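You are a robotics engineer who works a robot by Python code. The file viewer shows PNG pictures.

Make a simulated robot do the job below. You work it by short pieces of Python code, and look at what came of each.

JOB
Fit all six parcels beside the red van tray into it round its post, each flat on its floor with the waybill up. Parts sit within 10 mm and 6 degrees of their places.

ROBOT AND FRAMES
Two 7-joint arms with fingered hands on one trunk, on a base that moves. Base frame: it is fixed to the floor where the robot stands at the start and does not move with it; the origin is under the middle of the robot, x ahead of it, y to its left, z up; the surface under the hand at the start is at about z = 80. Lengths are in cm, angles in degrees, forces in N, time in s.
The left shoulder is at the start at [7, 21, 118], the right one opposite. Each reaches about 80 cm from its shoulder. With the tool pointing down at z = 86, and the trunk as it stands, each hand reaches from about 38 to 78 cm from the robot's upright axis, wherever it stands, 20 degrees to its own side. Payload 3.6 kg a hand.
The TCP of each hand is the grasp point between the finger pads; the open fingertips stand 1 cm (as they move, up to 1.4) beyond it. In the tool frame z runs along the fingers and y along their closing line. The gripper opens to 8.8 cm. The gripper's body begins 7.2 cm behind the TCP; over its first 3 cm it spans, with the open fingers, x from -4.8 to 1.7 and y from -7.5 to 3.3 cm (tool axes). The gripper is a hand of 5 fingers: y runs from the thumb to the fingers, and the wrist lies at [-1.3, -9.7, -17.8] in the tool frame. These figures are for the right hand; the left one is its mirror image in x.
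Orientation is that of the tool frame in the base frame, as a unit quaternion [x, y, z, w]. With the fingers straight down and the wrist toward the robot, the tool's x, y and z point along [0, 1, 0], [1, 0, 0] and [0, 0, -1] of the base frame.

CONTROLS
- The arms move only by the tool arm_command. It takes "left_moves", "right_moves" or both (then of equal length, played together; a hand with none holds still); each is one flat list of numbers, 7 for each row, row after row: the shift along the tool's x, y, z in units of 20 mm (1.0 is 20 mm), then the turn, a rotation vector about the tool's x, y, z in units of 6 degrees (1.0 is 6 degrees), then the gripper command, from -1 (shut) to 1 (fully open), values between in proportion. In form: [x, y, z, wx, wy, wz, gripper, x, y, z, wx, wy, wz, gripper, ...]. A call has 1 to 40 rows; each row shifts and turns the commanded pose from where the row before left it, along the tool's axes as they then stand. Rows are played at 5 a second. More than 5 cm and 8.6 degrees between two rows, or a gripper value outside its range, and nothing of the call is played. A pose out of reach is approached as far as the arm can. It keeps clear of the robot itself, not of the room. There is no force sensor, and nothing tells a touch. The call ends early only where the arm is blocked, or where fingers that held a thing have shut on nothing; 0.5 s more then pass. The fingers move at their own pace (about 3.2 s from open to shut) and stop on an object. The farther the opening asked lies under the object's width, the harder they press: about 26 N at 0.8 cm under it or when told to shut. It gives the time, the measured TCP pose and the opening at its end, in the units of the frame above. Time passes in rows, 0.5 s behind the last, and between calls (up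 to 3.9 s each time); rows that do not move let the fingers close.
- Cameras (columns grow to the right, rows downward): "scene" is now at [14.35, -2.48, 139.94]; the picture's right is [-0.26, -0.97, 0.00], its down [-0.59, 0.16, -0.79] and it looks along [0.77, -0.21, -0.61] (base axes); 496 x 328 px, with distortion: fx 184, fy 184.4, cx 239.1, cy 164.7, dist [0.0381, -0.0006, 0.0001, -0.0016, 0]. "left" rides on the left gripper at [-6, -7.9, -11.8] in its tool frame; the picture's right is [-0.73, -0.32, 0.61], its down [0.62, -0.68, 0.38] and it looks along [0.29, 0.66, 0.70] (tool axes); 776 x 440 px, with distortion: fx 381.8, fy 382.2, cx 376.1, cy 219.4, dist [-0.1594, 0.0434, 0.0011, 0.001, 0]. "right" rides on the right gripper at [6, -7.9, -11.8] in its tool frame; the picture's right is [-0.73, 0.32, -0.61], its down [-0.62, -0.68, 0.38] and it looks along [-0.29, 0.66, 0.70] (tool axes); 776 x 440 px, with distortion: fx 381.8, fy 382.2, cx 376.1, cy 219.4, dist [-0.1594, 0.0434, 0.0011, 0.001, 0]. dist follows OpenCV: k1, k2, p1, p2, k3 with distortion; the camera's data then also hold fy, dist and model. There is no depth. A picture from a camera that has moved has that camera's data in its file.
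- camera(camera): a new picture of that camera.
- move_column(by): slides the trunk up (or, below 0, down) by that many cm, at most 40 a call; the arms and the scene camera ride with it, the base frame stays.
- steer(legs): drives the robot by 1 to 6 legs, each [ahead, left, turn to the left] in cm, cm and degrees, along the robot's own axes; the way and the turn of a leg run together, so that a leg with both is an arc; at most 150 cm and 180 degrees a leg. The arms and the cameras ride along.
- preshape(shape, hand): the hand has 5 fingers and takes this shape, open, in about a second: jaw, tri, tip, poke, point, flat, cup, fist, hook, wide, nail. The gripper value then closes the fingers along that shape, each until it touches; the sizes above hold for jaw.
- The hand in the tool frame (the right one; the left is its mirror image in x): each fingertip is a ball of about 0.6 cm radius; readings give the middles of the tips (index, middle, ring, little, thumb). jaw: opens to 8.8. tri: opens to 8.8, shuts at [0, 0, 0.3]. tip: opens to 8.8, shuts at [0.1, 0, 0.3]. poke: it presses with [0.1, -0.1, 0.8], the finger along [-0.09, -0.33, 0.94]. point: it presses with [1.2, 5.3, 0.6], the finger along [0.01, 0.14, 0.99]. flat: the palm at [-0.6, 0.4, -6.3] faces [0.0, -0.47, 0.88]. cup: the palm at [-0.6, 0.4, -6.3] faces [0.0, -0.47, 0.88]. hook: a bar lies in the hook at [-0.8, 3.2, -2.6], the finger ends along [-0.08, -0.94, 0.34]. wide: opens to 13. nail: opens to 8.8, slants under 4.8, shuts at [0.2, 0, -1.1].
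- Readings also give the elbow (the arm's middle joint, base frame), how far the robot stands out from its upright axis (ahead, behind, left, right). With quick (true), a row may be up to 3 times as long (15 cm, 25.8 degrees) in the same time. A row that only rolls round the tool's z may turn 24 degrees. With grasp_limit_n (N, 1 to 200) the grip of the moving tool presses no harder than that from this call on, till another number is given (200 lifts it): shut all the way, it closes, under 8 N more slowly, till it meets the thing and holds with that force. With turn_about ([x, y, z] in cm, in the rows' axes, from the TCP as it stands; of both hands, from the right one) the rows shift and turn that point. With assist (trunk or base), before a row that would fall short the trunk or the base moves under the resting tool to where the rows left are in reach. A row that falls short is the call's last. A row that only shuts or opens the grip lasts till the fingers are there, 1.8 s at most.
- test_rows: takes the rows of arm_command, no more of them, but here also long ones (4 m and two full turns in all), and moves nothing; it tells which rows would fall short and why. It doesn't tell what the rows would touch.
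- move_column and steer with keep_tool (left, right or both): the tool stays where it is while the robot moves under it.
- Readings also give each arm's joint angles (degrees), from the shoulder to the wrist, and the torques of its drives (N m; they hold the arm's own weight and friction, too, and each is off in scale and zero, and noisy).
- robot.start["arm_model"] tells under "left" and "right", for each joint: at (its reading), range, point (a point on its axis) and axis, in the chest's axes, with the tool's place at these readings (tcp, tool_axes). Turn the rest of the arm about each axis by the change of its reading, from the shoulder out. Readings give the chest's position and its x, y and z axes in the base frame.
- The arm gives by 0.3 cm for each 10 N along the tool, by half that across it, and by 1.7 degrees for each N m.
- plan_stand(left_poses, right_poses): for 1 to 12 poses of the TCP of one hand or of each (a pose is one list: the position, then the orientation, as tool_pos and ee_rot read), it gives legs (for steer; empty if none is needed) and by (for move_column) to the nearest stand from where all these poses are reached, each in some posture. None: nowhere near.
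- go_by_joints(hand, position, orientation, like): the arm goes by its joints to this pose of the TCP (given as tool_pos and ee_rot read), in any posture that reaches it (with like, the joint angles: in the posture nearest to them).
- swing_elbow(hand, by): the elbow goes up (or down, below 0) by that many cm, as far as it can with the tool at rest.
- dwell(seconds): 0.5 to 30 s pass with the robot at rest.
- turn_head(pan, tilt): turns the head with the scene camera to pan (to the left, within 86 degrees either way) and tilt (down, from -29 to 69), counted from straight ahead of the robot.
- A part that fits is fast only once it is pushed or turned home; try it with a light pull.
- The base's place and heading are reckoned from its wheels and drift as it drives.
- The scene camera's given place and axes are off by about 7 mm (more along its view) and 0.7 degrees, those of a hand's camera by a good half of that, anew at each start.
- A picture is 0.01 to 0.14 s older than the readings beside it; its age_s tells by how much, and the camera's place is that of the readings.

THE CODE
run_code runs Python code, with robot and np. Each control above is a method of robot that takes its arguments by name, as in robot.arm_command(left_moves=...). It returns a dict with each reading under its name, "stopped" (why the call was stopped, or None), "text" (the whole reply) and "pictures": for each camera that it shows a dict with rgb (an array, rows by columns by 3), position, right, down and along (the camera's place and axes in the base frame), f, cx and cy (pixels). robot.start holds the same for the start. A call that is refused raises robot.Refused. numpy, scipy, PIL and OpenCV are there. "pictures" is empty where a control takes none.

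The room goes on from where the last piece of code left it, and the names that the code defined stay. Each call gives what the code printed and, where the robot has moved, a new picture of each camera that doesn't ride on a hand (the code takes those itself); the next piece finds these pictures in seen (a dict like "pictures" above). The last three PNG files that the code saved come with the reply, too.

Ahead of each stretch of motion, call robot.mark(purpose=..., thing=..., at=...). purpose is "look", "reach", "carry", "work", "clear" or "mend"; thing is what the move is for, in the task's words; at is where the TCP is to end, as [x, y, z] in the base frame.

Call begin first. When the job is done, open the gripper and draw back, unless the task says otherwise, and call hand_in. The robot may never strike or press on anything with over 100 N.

Request:
begin()

```text
The code runs in /workdir/runs/start0.
t: 0.0
left_tool_pos: [54.83, 14.91, 104.59]
left_ee_rot: [0.707, 0.707, 0.0, -0.001]
left_width: 8.8
left_shape: jaw
left_fingertips: [[-0.49, 4.89, 0.26], [0.86, 4.98, 0.29], [2.32, 5.03, 0.01], [3.59, 4.86, -1.55], [-0.05, -4.98, -0.02]]
left_joint angles: [91.5, 46.5, -83.6, 111.6, 60.0, -81.0, 66.2]
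left_joint torques: [11.62, -1.56, 5.13, -0.48, -0.37, 0.16, 0.22]
left_elbow: [30.28, 41.26, 118.89]
right_tool_pos: [49.63, -27.82, 111.81]
right_ee_rot: [0.707, 0.707, -0.001, 0.0]
right_width: 8.78
right_shape: jaw
right_fingertips: [[0.51, 4.89, 0.18], [-0.97, 5.02, 0.33], [-2.25, 4.99, -0.02], [-3.6, 4.81, -1.62], [-0.04, -5.03, 0.08]]
right_joint angles: [-19.1, 126.3, 25.3, 118.6, 91.6, -49.6, 53.1]
right_joint torques: [8.34, 6.95, 5.1, -2.13, -0.18, 0.18, 0.05]
right_elbow: [15.66, -45.04, 135.04]
trunk travel left (down, up): [-71.6, 22.4]
robot x, y, heading: [0.24, 0.1, 0.0]
stands out: [61.3, 26.7, 47.7, 53.0]
chest position: [0.33, -0.21, 117.96]
chest axes: [[1.0, 0.0, -0.0026], [0.0, 1.0, 0.0004], [0.0026, -0.0004, 1.0]]
head pan, tilt: [-15.1, 37.4]
at 0 s; pictures: scene
```

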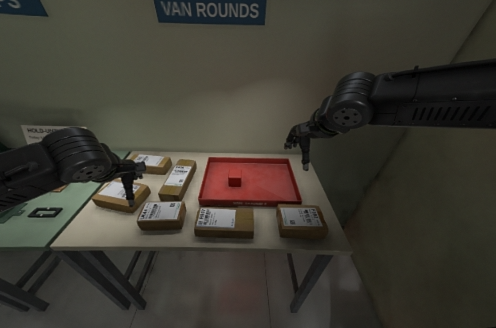

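```python
import cv2, json
from PIL import Image
print(robot.start.keys())
print(robot.start['arm_model'])
P={}
for c in ['scene','left','right']:
    r=robot.camera(camera=c)
    p=r['pictures'][c]; P[c]=p
    print(c,{k:v for k,v in p.items() if k!='rgb'})
    im=Image.fromarray(p['rgb'])
    if c=='scene':
        im=im.crop((0,110,380,280)).resize((380*4,170*4),Image.LANCZOS)
    else:
        im=im.resize((776*2,440*2),Image.LANCZOS)
    im.save(c+'.png')
print(r['text'])
```

```text
dict_keys(['stopped', 'text', 't', 'left_tool_pos', 'left_ee_rot', 'left_width', 'left_shape', 'left_fingertips', 'left_joint angles', 'left_joint torques', 'left_elbow', 'right_tool_pos', 'right_ee_rot', 'right_width', 'right_shape', 'right_fingertips', 'right_joint angles', 'right_joint torques', 'right_elbow', 'trunk travel left (down, up)', 'robot x, y, heading', 'stands out', 'chest position', 'chest axes', 'head pan, tilt', 'pictures', 'arm_model'])
{'left': {'at': [91.49, 46.46, -83.6, 111.63, 59.99, -80.96, 66.23], 'range': [[-66.0, 170.0], [-23.0, 147.0], [-147.0, 147.0], [2.0, 144.0], [-164.0, 164.0], [-81.0, 81.0], [-172.0, 172.0]], 'point': [[6.69, 14.28, 0.03], [6.69, 21.07, 0.02], [13.03, 27.74, 0.2], [29.9, 41.32, 1.01], [36.38, 34.12, 2.28], [44.55, 16.23, 4.57], [47.88, 16.23, 0.19]], 'axis': [[0.0, -1.0, 0.0004], [-0.0286, 0.0004, 0.9996], [-0.6886, -0.7249, -0.0194], [0.1092, -0.0771, -0.991], [-0.4126, 0.9035, -0.1158], [-0.7285, -0.4036, -0.5535], [-0.6049, -0.0003, 0.7963]], 'slides': [False, False, False, False, False, False, False], 'tcp': [54.31, 14.98, -13.17], 'tool_axes': [[-0.0007, 1.0, -0.0002], [1.0, 0.0007, 0.0039], [0.0039, -0.0002, -1.0]]}, 'right': {'at': [-19.06, 126.32, 25.3, 118.64, 91.63, -49.56, 53.08], 'range': [[-66.0, 170.0], [-23.0, 147.0], [-147.0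, 147.0], [2.0, 144.0], [-164.0, 164.0], [-81.0, 81.0], [-172.0, 172.0]], 'point': [[6.69, -14.19, 0.04], [6.69, -20.99, 0.04], [8.46, -28.4, 5.2], [15.39, -44.96, 17.33], [24.28, -41.0, 16.58], [39.27, -28.95, 11.82], [42.59, -28.95, 7.45]], 'axis': [[0.0, -1.0, 0.0004], [-0.9461, 0.0001, 0.324], [0.1919, -0.8055, 0.5607], [-0.1684, 0.5358, 0.8274], [0.7566, 0.6083, -0.24], [0.6364, -0.6006, 0.4841], [0.6051, -0.0004, -0.7961]], 'slides': [False, False, False, False, False, False, False], 'tcp': [49.03, -27.7, -5.92], 'tool_axes': [[0.0001, 1.0, -0.0005], [1.0, -0.0001, 0.0042], [0.0042, -0.0005, -1.0]]}}
scene {'position': array([ 14.35,  -2.48, 139.94]), 'right': array([-2.609e-01, -9.654e-01,  3.000e-04]), 'down': array([-0.5888,  0.1589, -0.7925]), 'along': array([ 0.765 , -0.207 , -0.6099]), 'f': 184.0, 'cx': 239.1, 'cy': 164.7, 'fy': 184.4, 'dist': array([ 0.0381, -0.0006,  0.0001, -0.0016,  0.    ]), 'model': 'radial', 'age_s': 0.03}
left {'position': array([ 46.97,   8.99, 116.32]), 'right': array([-0.3233, -0.7263, -0.6066]), 'down': array([-0.6819,  0.6232, -0.3827]), 'along': array([ 0.656 ,  0.2899, -0.6969]), 'f': 381.8, 'cx': 376.1, 'cy': 219.4, 'fy': 382.2, 'dist': array([-0.1594,  0.0434,  0.0011,  0.001 ,  0.    ]), 'model': 'radial', 'age_s': 0.043}
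right {'position': array([ 41.71, -21.74, 123.6 ]), 'right': array([ 0.3226, -0.7275,  0.6056]), 'down': array([-0.6817, -0.6225, -0.3844]), 'along': array([ 0.6566, -0.2889, -0.6968]), 'f': 381.8, 'cx': 376.1, 'cy': 219.4, 'fy': 382.2, 'dist': array([-0.1594,  0.0434,  0.0011,  0.001 ,  0.    ]), 'model': 'radial', 'age_s': 0.04}
taken
at 0 s; pictures: scene.png, left.png, right.png
```

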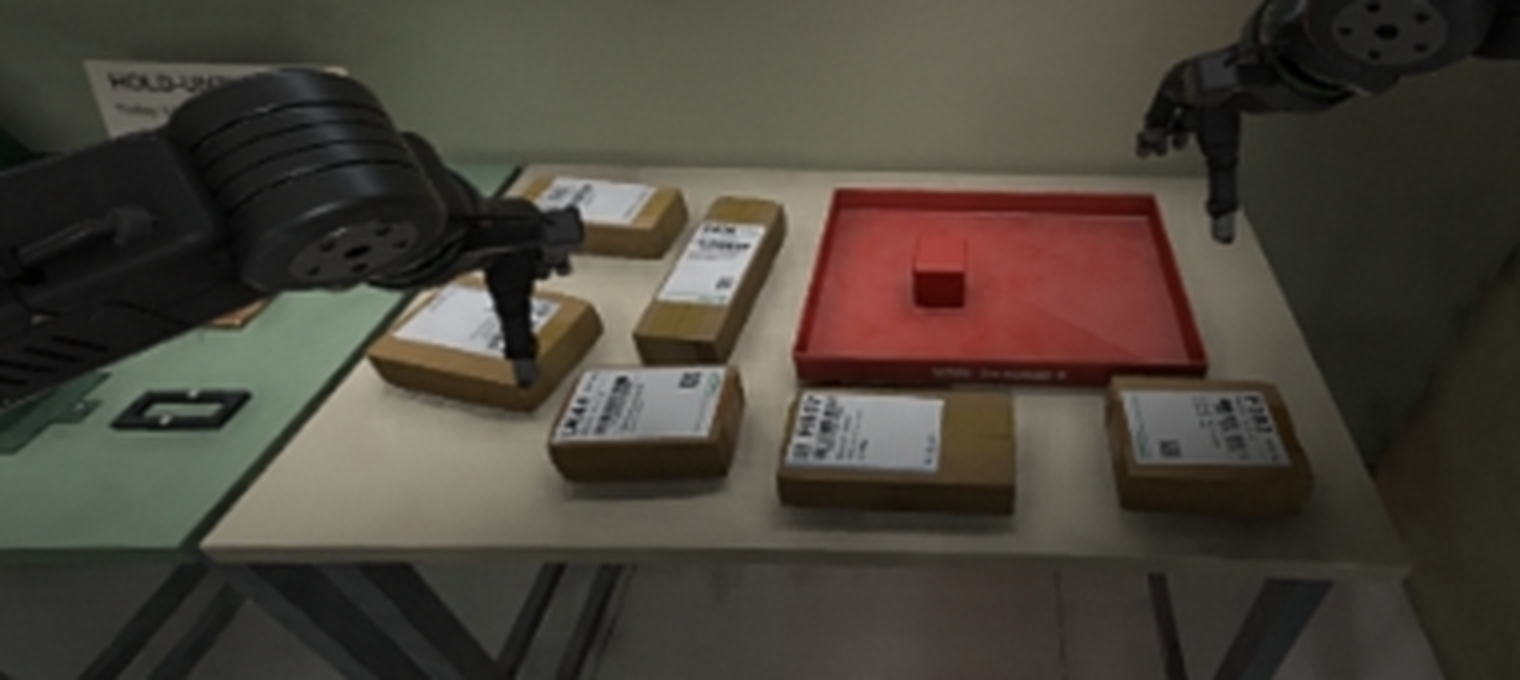

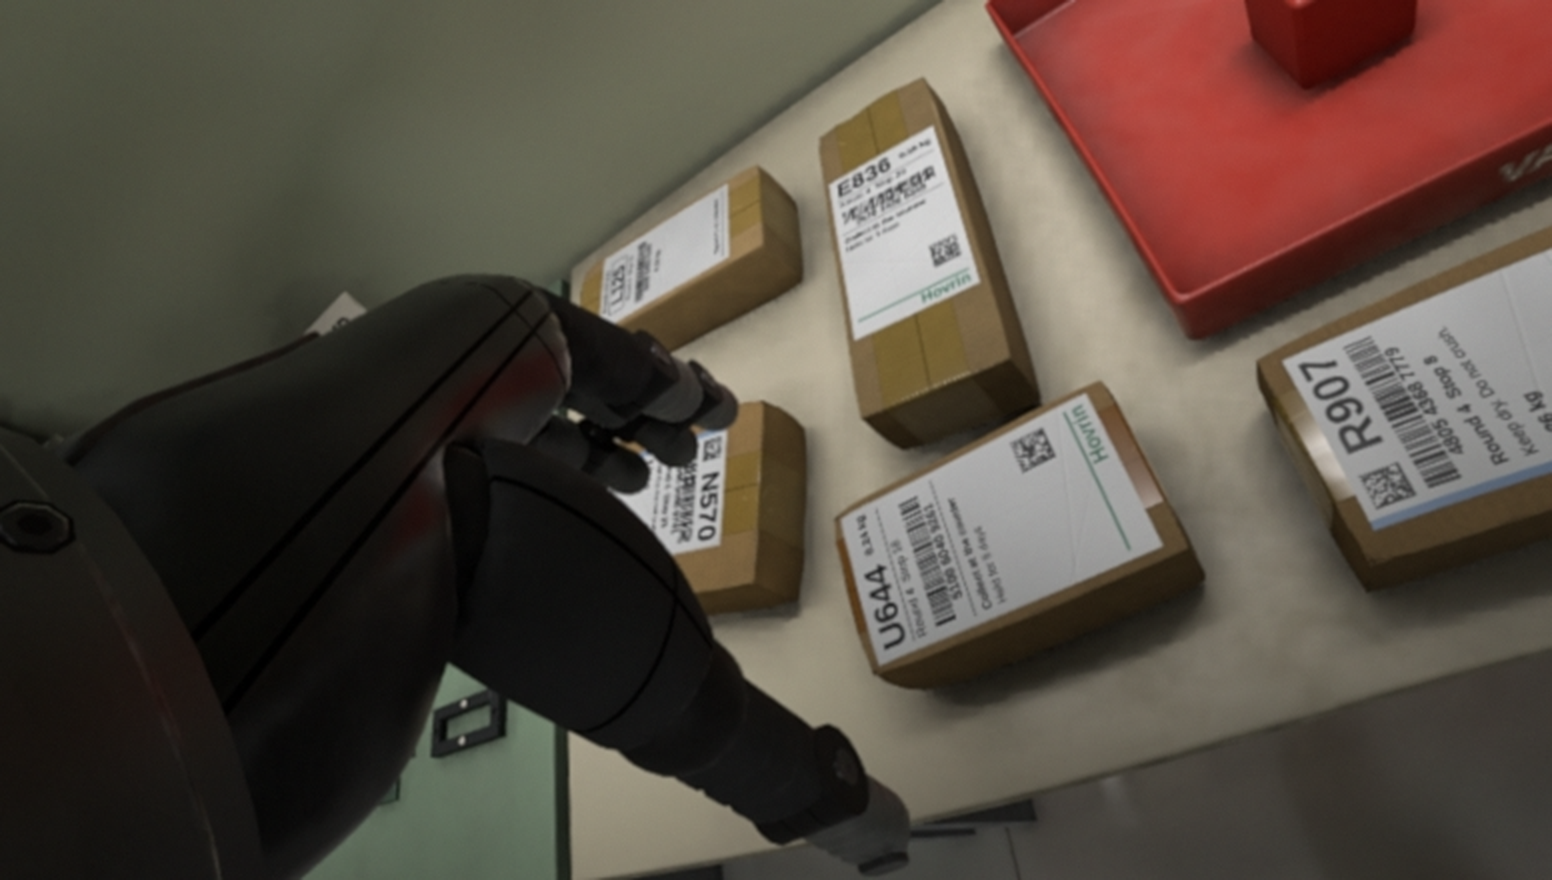

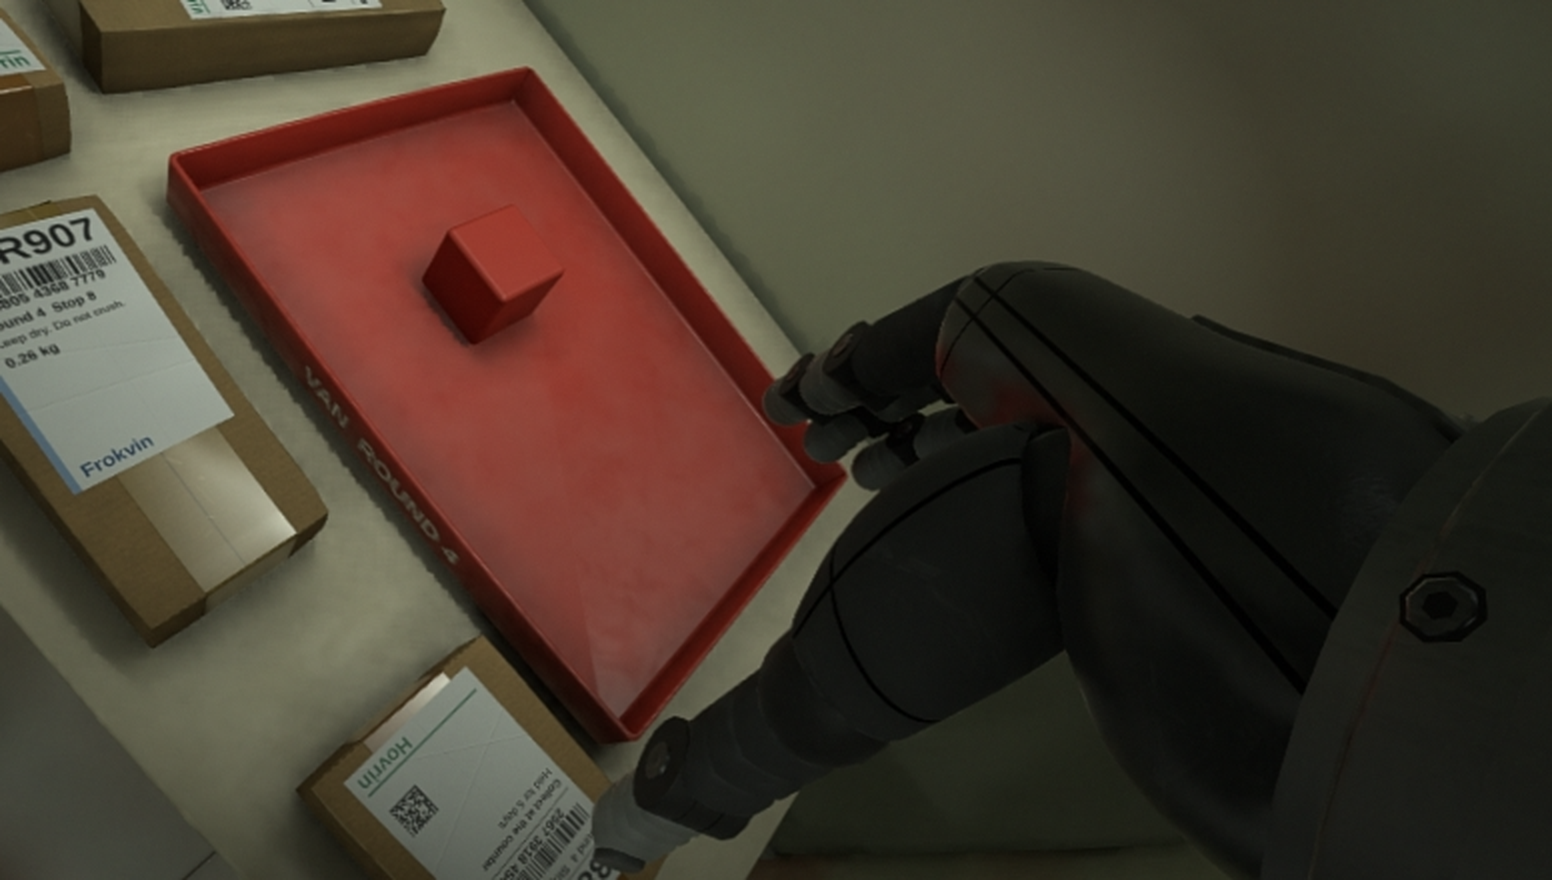

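```python
from scipy.spatial.transform import Rotation as Rot
from scipy.optimize import least_squares
def KD(p):
    return np.array([[p['f'],0,p['cx']],[0,p.get('fy',p['f']),p['cy']],[0,0,1.]]), np.array(p['dist'],float)
def Rcam(p): return np.array([p['right'],p['down'],p['along']],float)
def proj(p,X):
    X=np.asarray(X,float); sh=X.shape[:-1]
    c=(X.reshape(-1,3)-p['position'])@Rcam(p).T
    x=c[:,0]/c[:,2]; y=c[:,1]/c[:,2]
    k1,k2,p1,p2,k3=p['dist']; r2=x*x+y*y
    d=1+k1*r2+k2*r2*r2+k3*r2**3
    xd=x*d+2*p1*x*y+p2*(r2+2*x*x); yd=y*d+p1*(r2+2*y*y)+2*p2*x*y
    uv=np.stack([p['f']*xd+p['cx'],p['fy']*yd+p['cy']],-1)
    uv[c[:,2]<=0.1]=-1e4
    return uv.reshape(sh+(2,))
def ray(p,uv):
    K,D=KD(p)
    n=cv2.undistortPointsIter(np.array(uv,float).reshape(-1,1,2),K,D,None,None,(cv2.TERM_CRITERIA_COUNT|cv2.TERM_CRITERIA_EPS,100,1e-9)).reshape(-1,2)
    d=np.c_[n,np.ones(len(n))]@Rcam(p)
    return d/np.linalg.norm(d,axis=1,keepdims=True)
def onz(p,uv,z):
    d=ray(p,uv); t=(z-p['position'][2])/d[:,2]
    return p['position']+d*t[:,None]
def tri(obs):
    A=np.zeros((3,3));b=np.zeros(3)
    for p,uv in obs:
        d=ray(p,uv)[0];M=np.eye(3)-np.outer(d,d);A+=M;b+=M@p['position']
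    X=np.linalg.solve(A,b)
    return X,[np.round(proj(p,X)-uv,1) for p,uv in obs]
def top(p,z,x0=30,x1=95,y0=-50,y1=40,s=14,gain=1.3,grid=True):
    xs=x1-(np.arange(int((x1-x0)*s))+.5)/s; ys=y1-(np.arange(int((y1-y0)*s))+.5)/s
    X,Y=np.meshgrid(xs,ys,indexing='ij')
    uv=proj(p,np.stack([X,Y,np.full_like(X,z)],-1)).astype(np.float32)
    im=cv2.remap(p['rgb'],uv[...,0],uv[...,1],cv2.INTER_CUBIC)
    im=np.clip(im*gain,0,255).astype(np.uint8)
    if grid:
        for x in range(int(np.ceil(x0/5)*5),int(x1),5):
            r=int((x1-x)*s); cv2.putText(im,str(x),(0,r),0,.45,(255,255,0),1)
            for y in range(int(np.ceil(y0/5)*5),int(y1),5):
                c=int((y1-y)*s); cv2.drawMarker(im,(c,r),(0,255,255),cv2.MARKER_CROSS,5,1)
        for y in range(int(np.ceil(y0/5)*5),int(y1),5):
            cv2.putText(im,str(y),(int((y1-y)*s)-8,12),0,.45,(255,255,0),1)
    return im
def save(im,n): Image.fromarray(im).save(n)
def crop(p,u0,v0,u1,v1,s=6,gain=1.4,tick=10):
    im=cv2.resize(p['rgb'][v0:v1,u0:u1],None,fx=s,fy=s,interpolation=cv2.INTER_CUBIC)
    im=np.clip(im*gain,0,255).astype(np.uint8)
    for u in range((u0//tick+1)*tick,u1,tick):
        for v in range((v0//tick+1)*tick,v1,tick):
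            cv2.circle(im,(int((u-u0+.5)*s),int((v-v0+.5)*s)),1,(0,255,255),-1)
    for u in range((u0//(2*tick)+1)*2*tick,u1,2*tick): cv2.putText(im,str(u),(int((u-u0+.5)*s)-12,12),0,.4,(255,255,0),1)
    for v in range((v0//(2*tick)+1)*2*tick,v1,2*tick): cv2.putText(im,str(v),(0,int((v-v0+.5)*s)+4),0,.4,(255,255,0),1)
    return im
S,L,R=P['scene'],P['left'],P['right']
h=lambda u,v:np.array([u/2-.25,v/2-.25]); s4=lambda u,v:np.array([u/4-.375,v/4-.375+110])
print('tray near-left top',tri([(L,h(1184,302)),(R,h(172,157)),(S,s4(795,353))]))
print('tray far-left top',tri([(L,h(989,7)),(R,h(529,68)),(S,s4(834,189))]))
print('tray near-right top',tri([(R,h(636,738)),(S,s4(1208,366))]))
print('tray far-right top',tri([(R,h(846,474)),(S,s4(1155,195))]))
print('R907 label far-left',tri([(L,h(1282,361)),(S,s4(806,392))]))
print('R907 label far-left',tri([(L,h(1282,361)),(R,h(95,209))]))
print('U644 label far right',tri([(L,h(1085,394)),(S,s4(726,367))]))
print('U644 label near right',tri([(L,h(1162,545)),(S,s4(711,439))]))
print('E836 label near right',tri([(L,h(980,282)),(R,h(190,18)),(S,s4(729,305))]))
for c in P: save(top(P[c],84),c+'.png')
```

```text
tray near-left top (array([66.32112539,  0.23894274, 84.74917736]), [array([ 0.2, -4.9]), array([ 0.3, -1.4]), array([-0.4,  1.3])])
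tray far-left top (array([93.88655658, -7.14001844, 84.30449826]), [array([-0.6, -2.8]), array([ 1.3, -0.4]), array([-0.4,  1.1])])
tray near-right top (array([ 55.91441699, -39.79888809,  83.18518587]), [array([-0.3, -0.5]), array([0.2, 0. ])])
tray far-right top (array([ 79.43129962, -45.03389786,  87.10264407]), [array([0.3, 1.5]), array([-0.4, -0.2])])
R907 label far-left (array([60.8620515 , -0.31696756, 85.4484407 ]), [array([ 0.6, -4.3]), array([-0.5,  0.8])])
R907 label far-left (array([60.90851496, -0.2271498 , 84.77879764]), [array([-0.1, -0.1]), array([-0.1,  0. ])])
U644 label far right (array([64.16612262,  6.44472998, 87.3355323 ]), [array([ 0.9, -4. ]), array([-0.7,  0.7])])
U644 label near right (array([57.42267525,  7.97234798, 86.25265889]), [array([ 1.6, -3.2]), array([-0.7,  0.5])])
E836 label near right (array([73.64900472,  6.29176788, 86.09081377]), [array([ 1.8, -3.5]), array([ 1.4, -1.1]), array([-0.8,  1. ])])
at 0 s; pictures: scene.png, left.png, right.png
```

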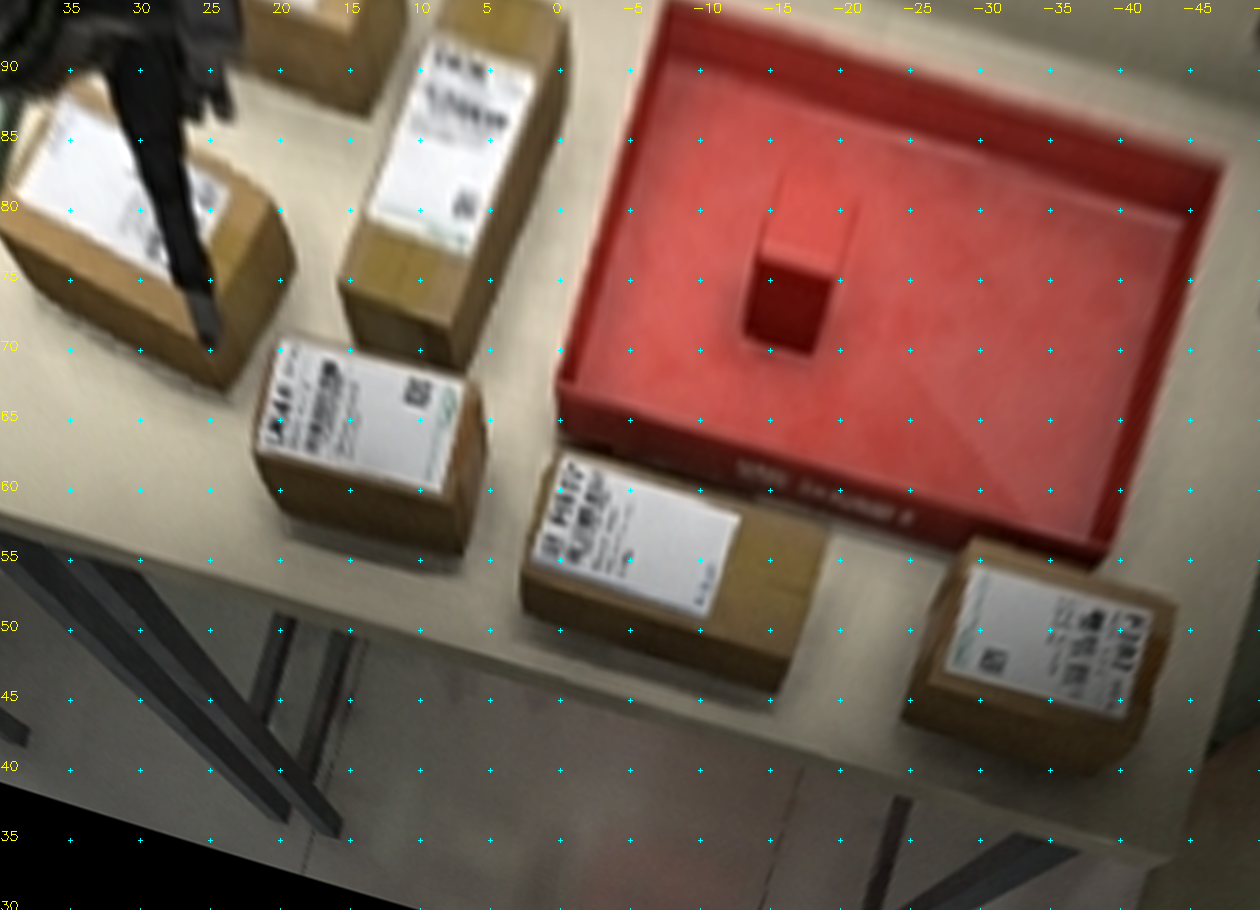

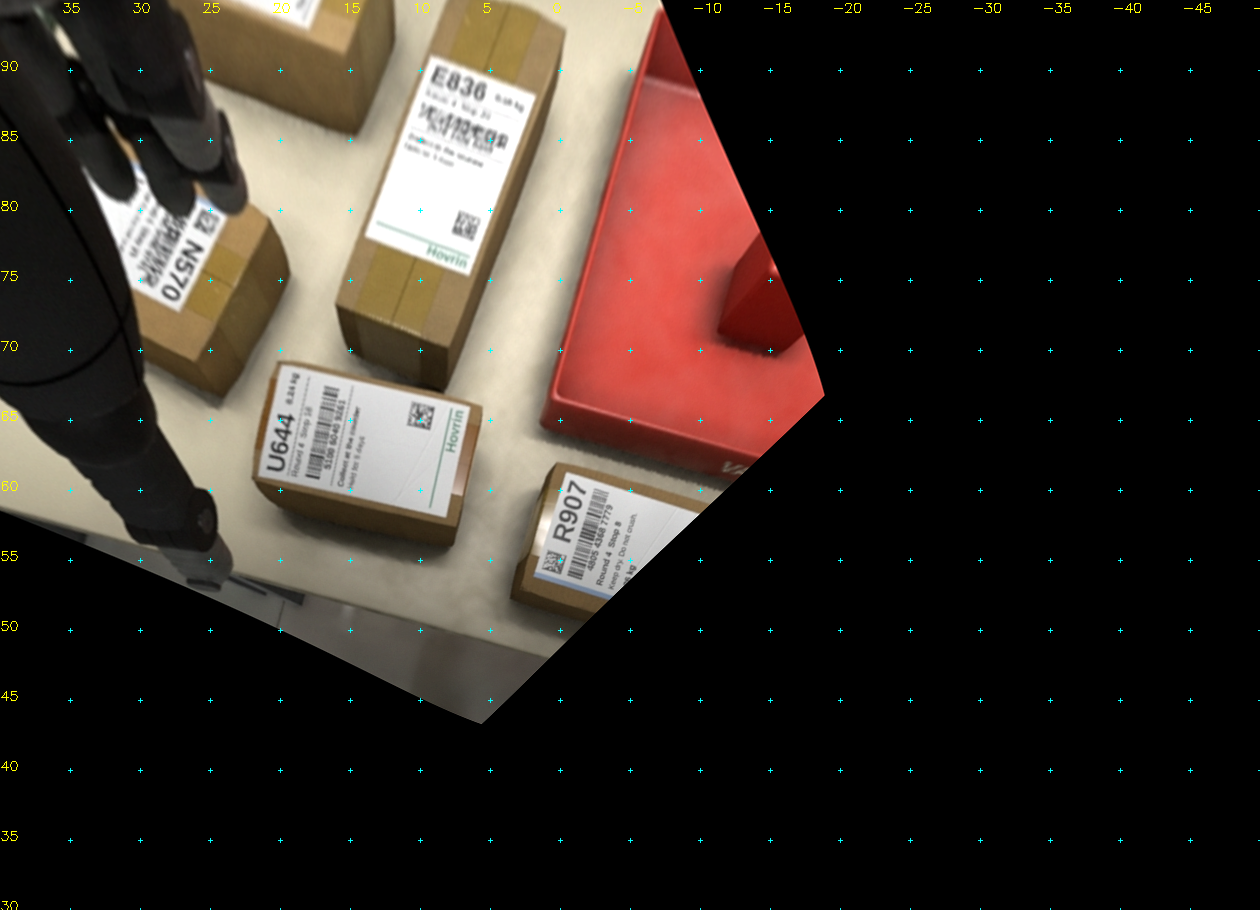

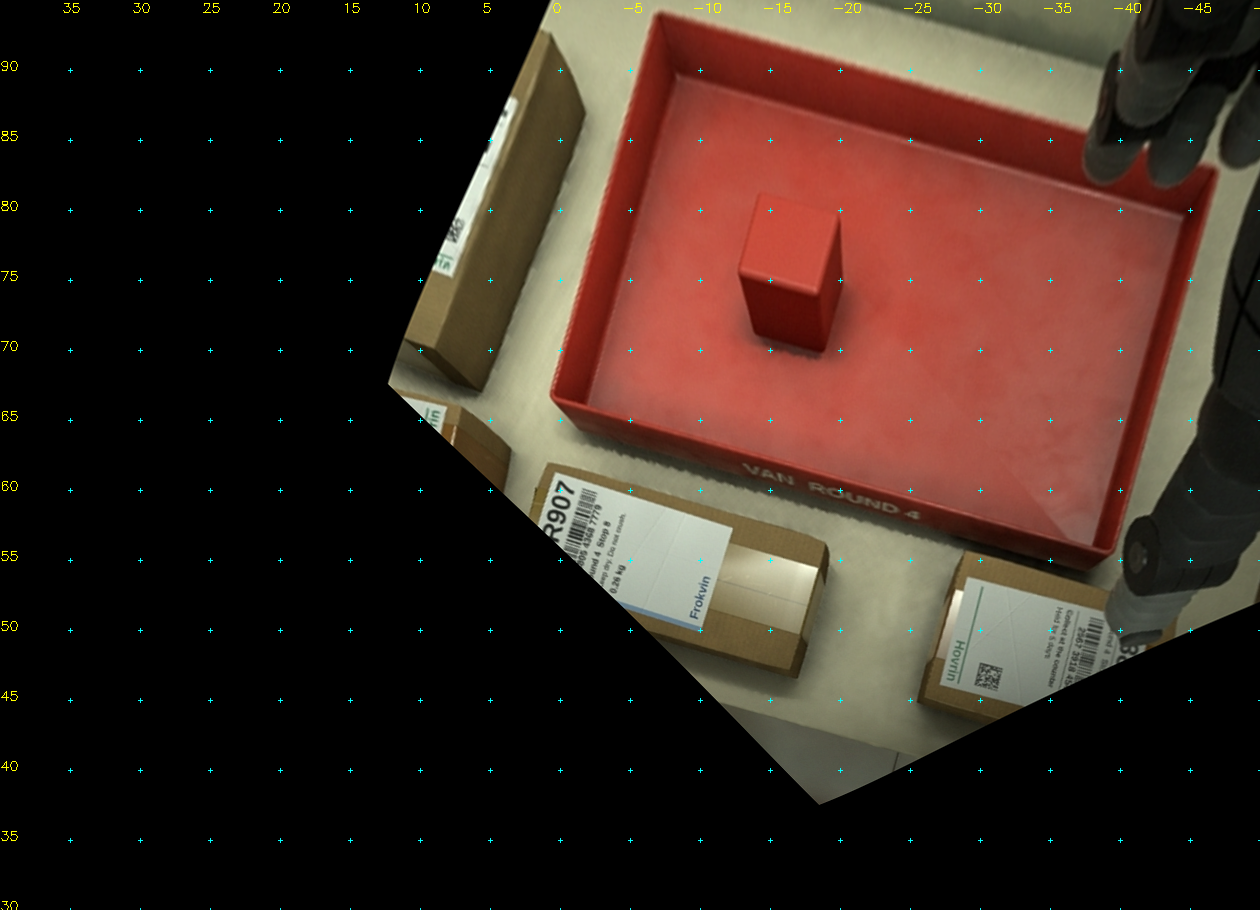

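```python
save(crop(L,270,20,540,240,5,1.3),'a.png')
save(crop(L,300,110,776,360,3,1.5),'b.png')
save(crop(S,80,140,210,240,11,1.5,5),'c.png')
```

```text
at 0 s; pictures: a.png, b.png, c.png
```

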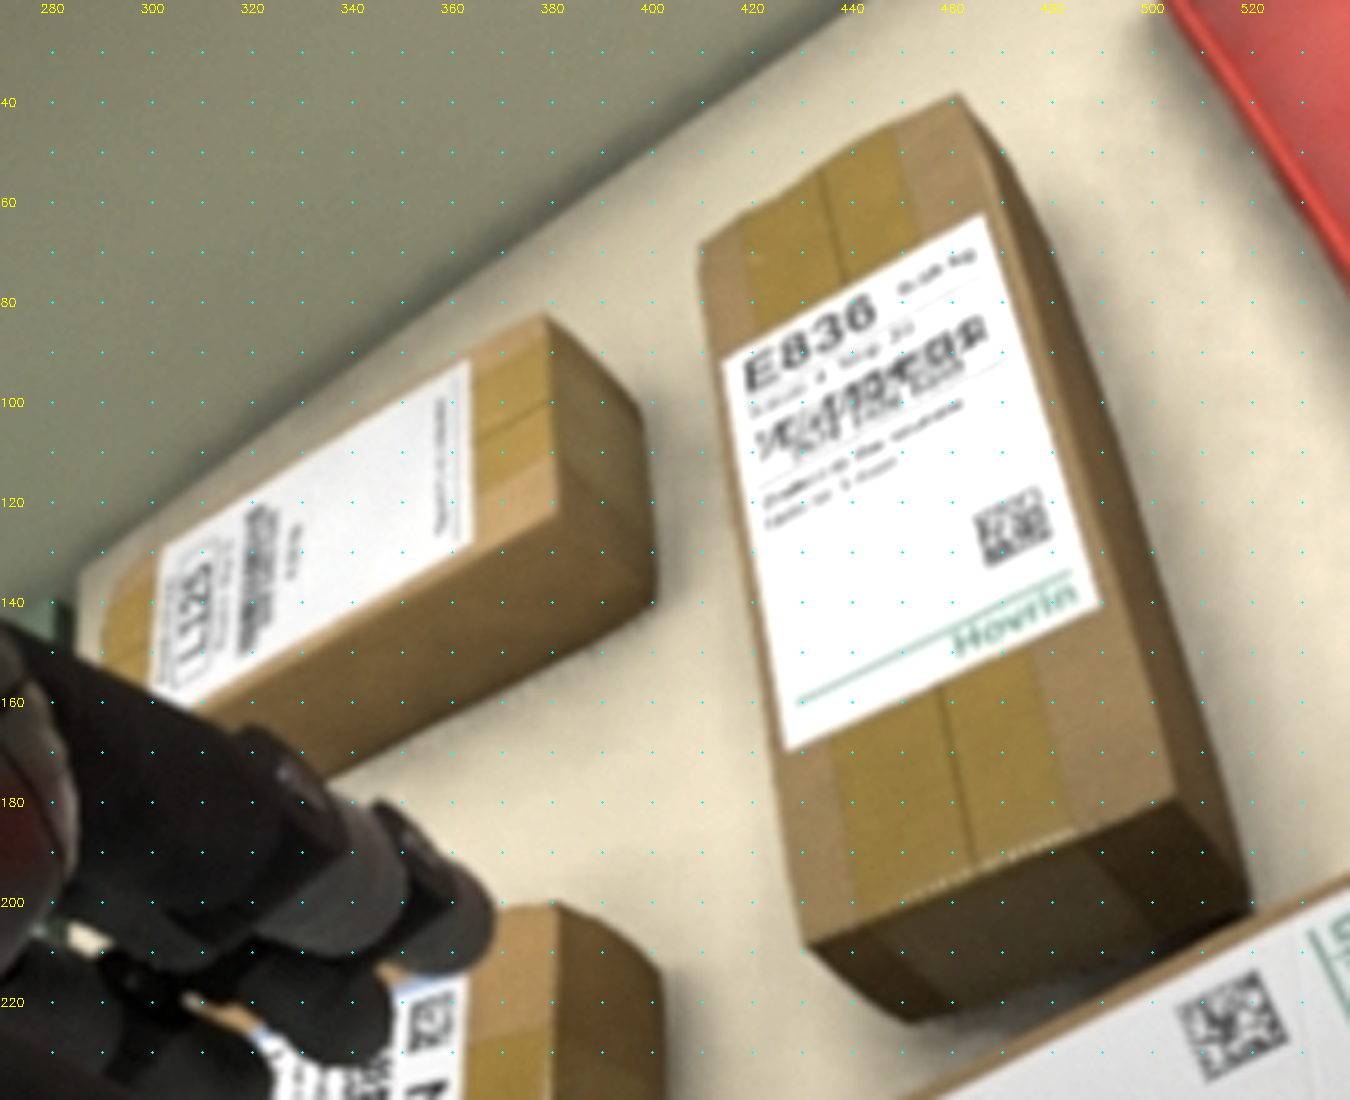

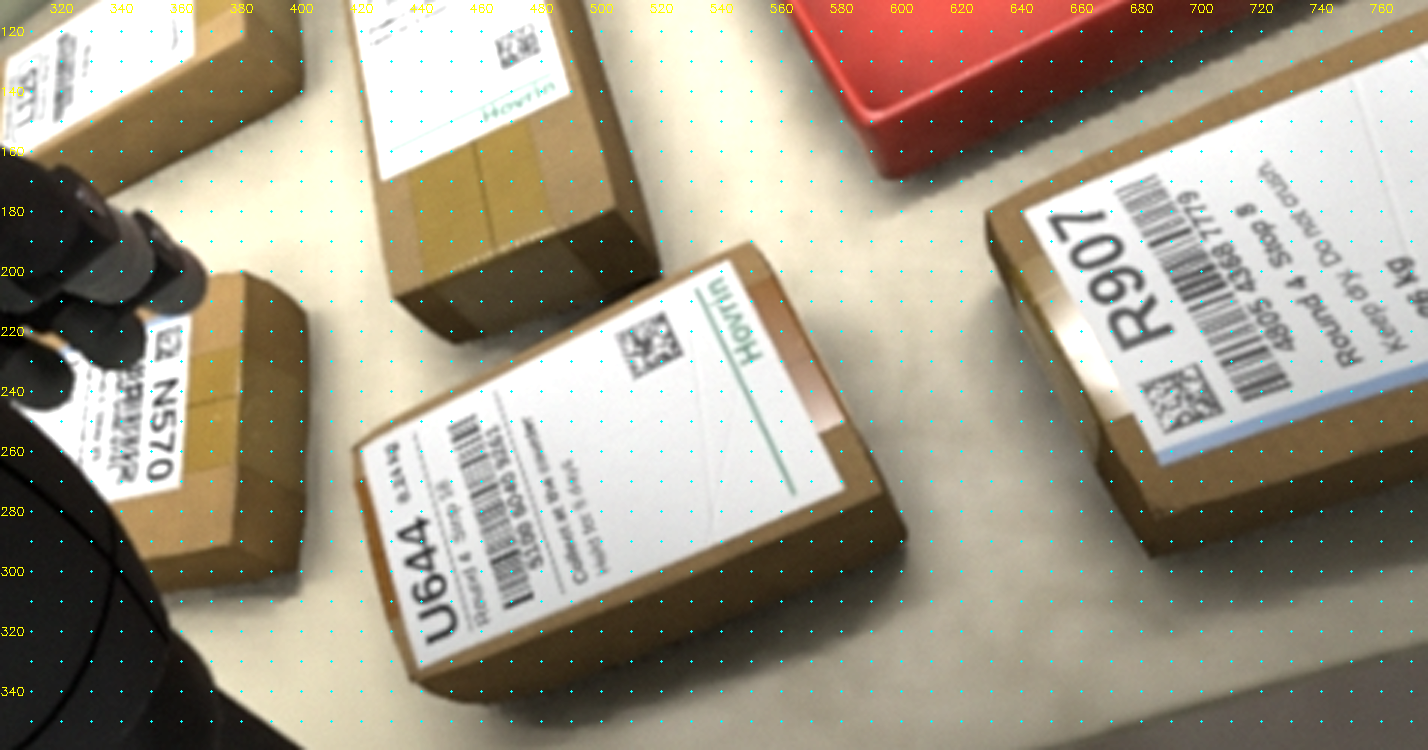

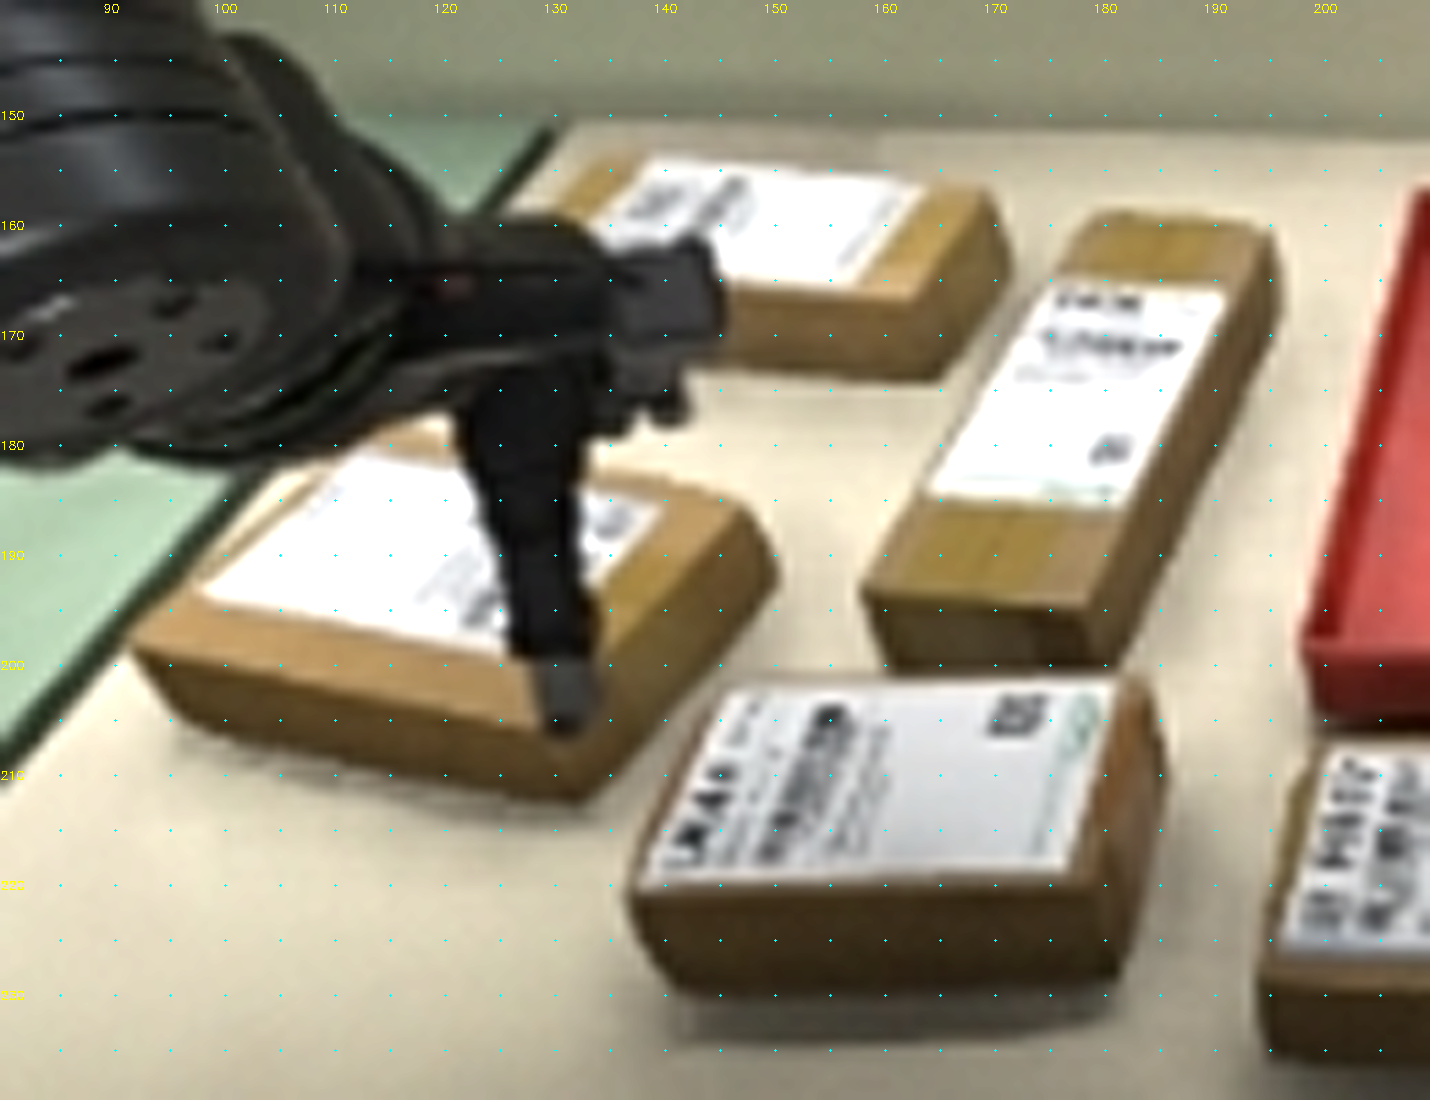

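```python
save(crop(R,0,0,300,200,5,1.7),'a.png')
save(crop(R,50,190,440,440,4,1.8),'b.png')
save(crop(S,185,145,335,245,10,1.8,5),'c.png')
```

```text
at 0 s; pictures: a.png, b.png, c.png
```

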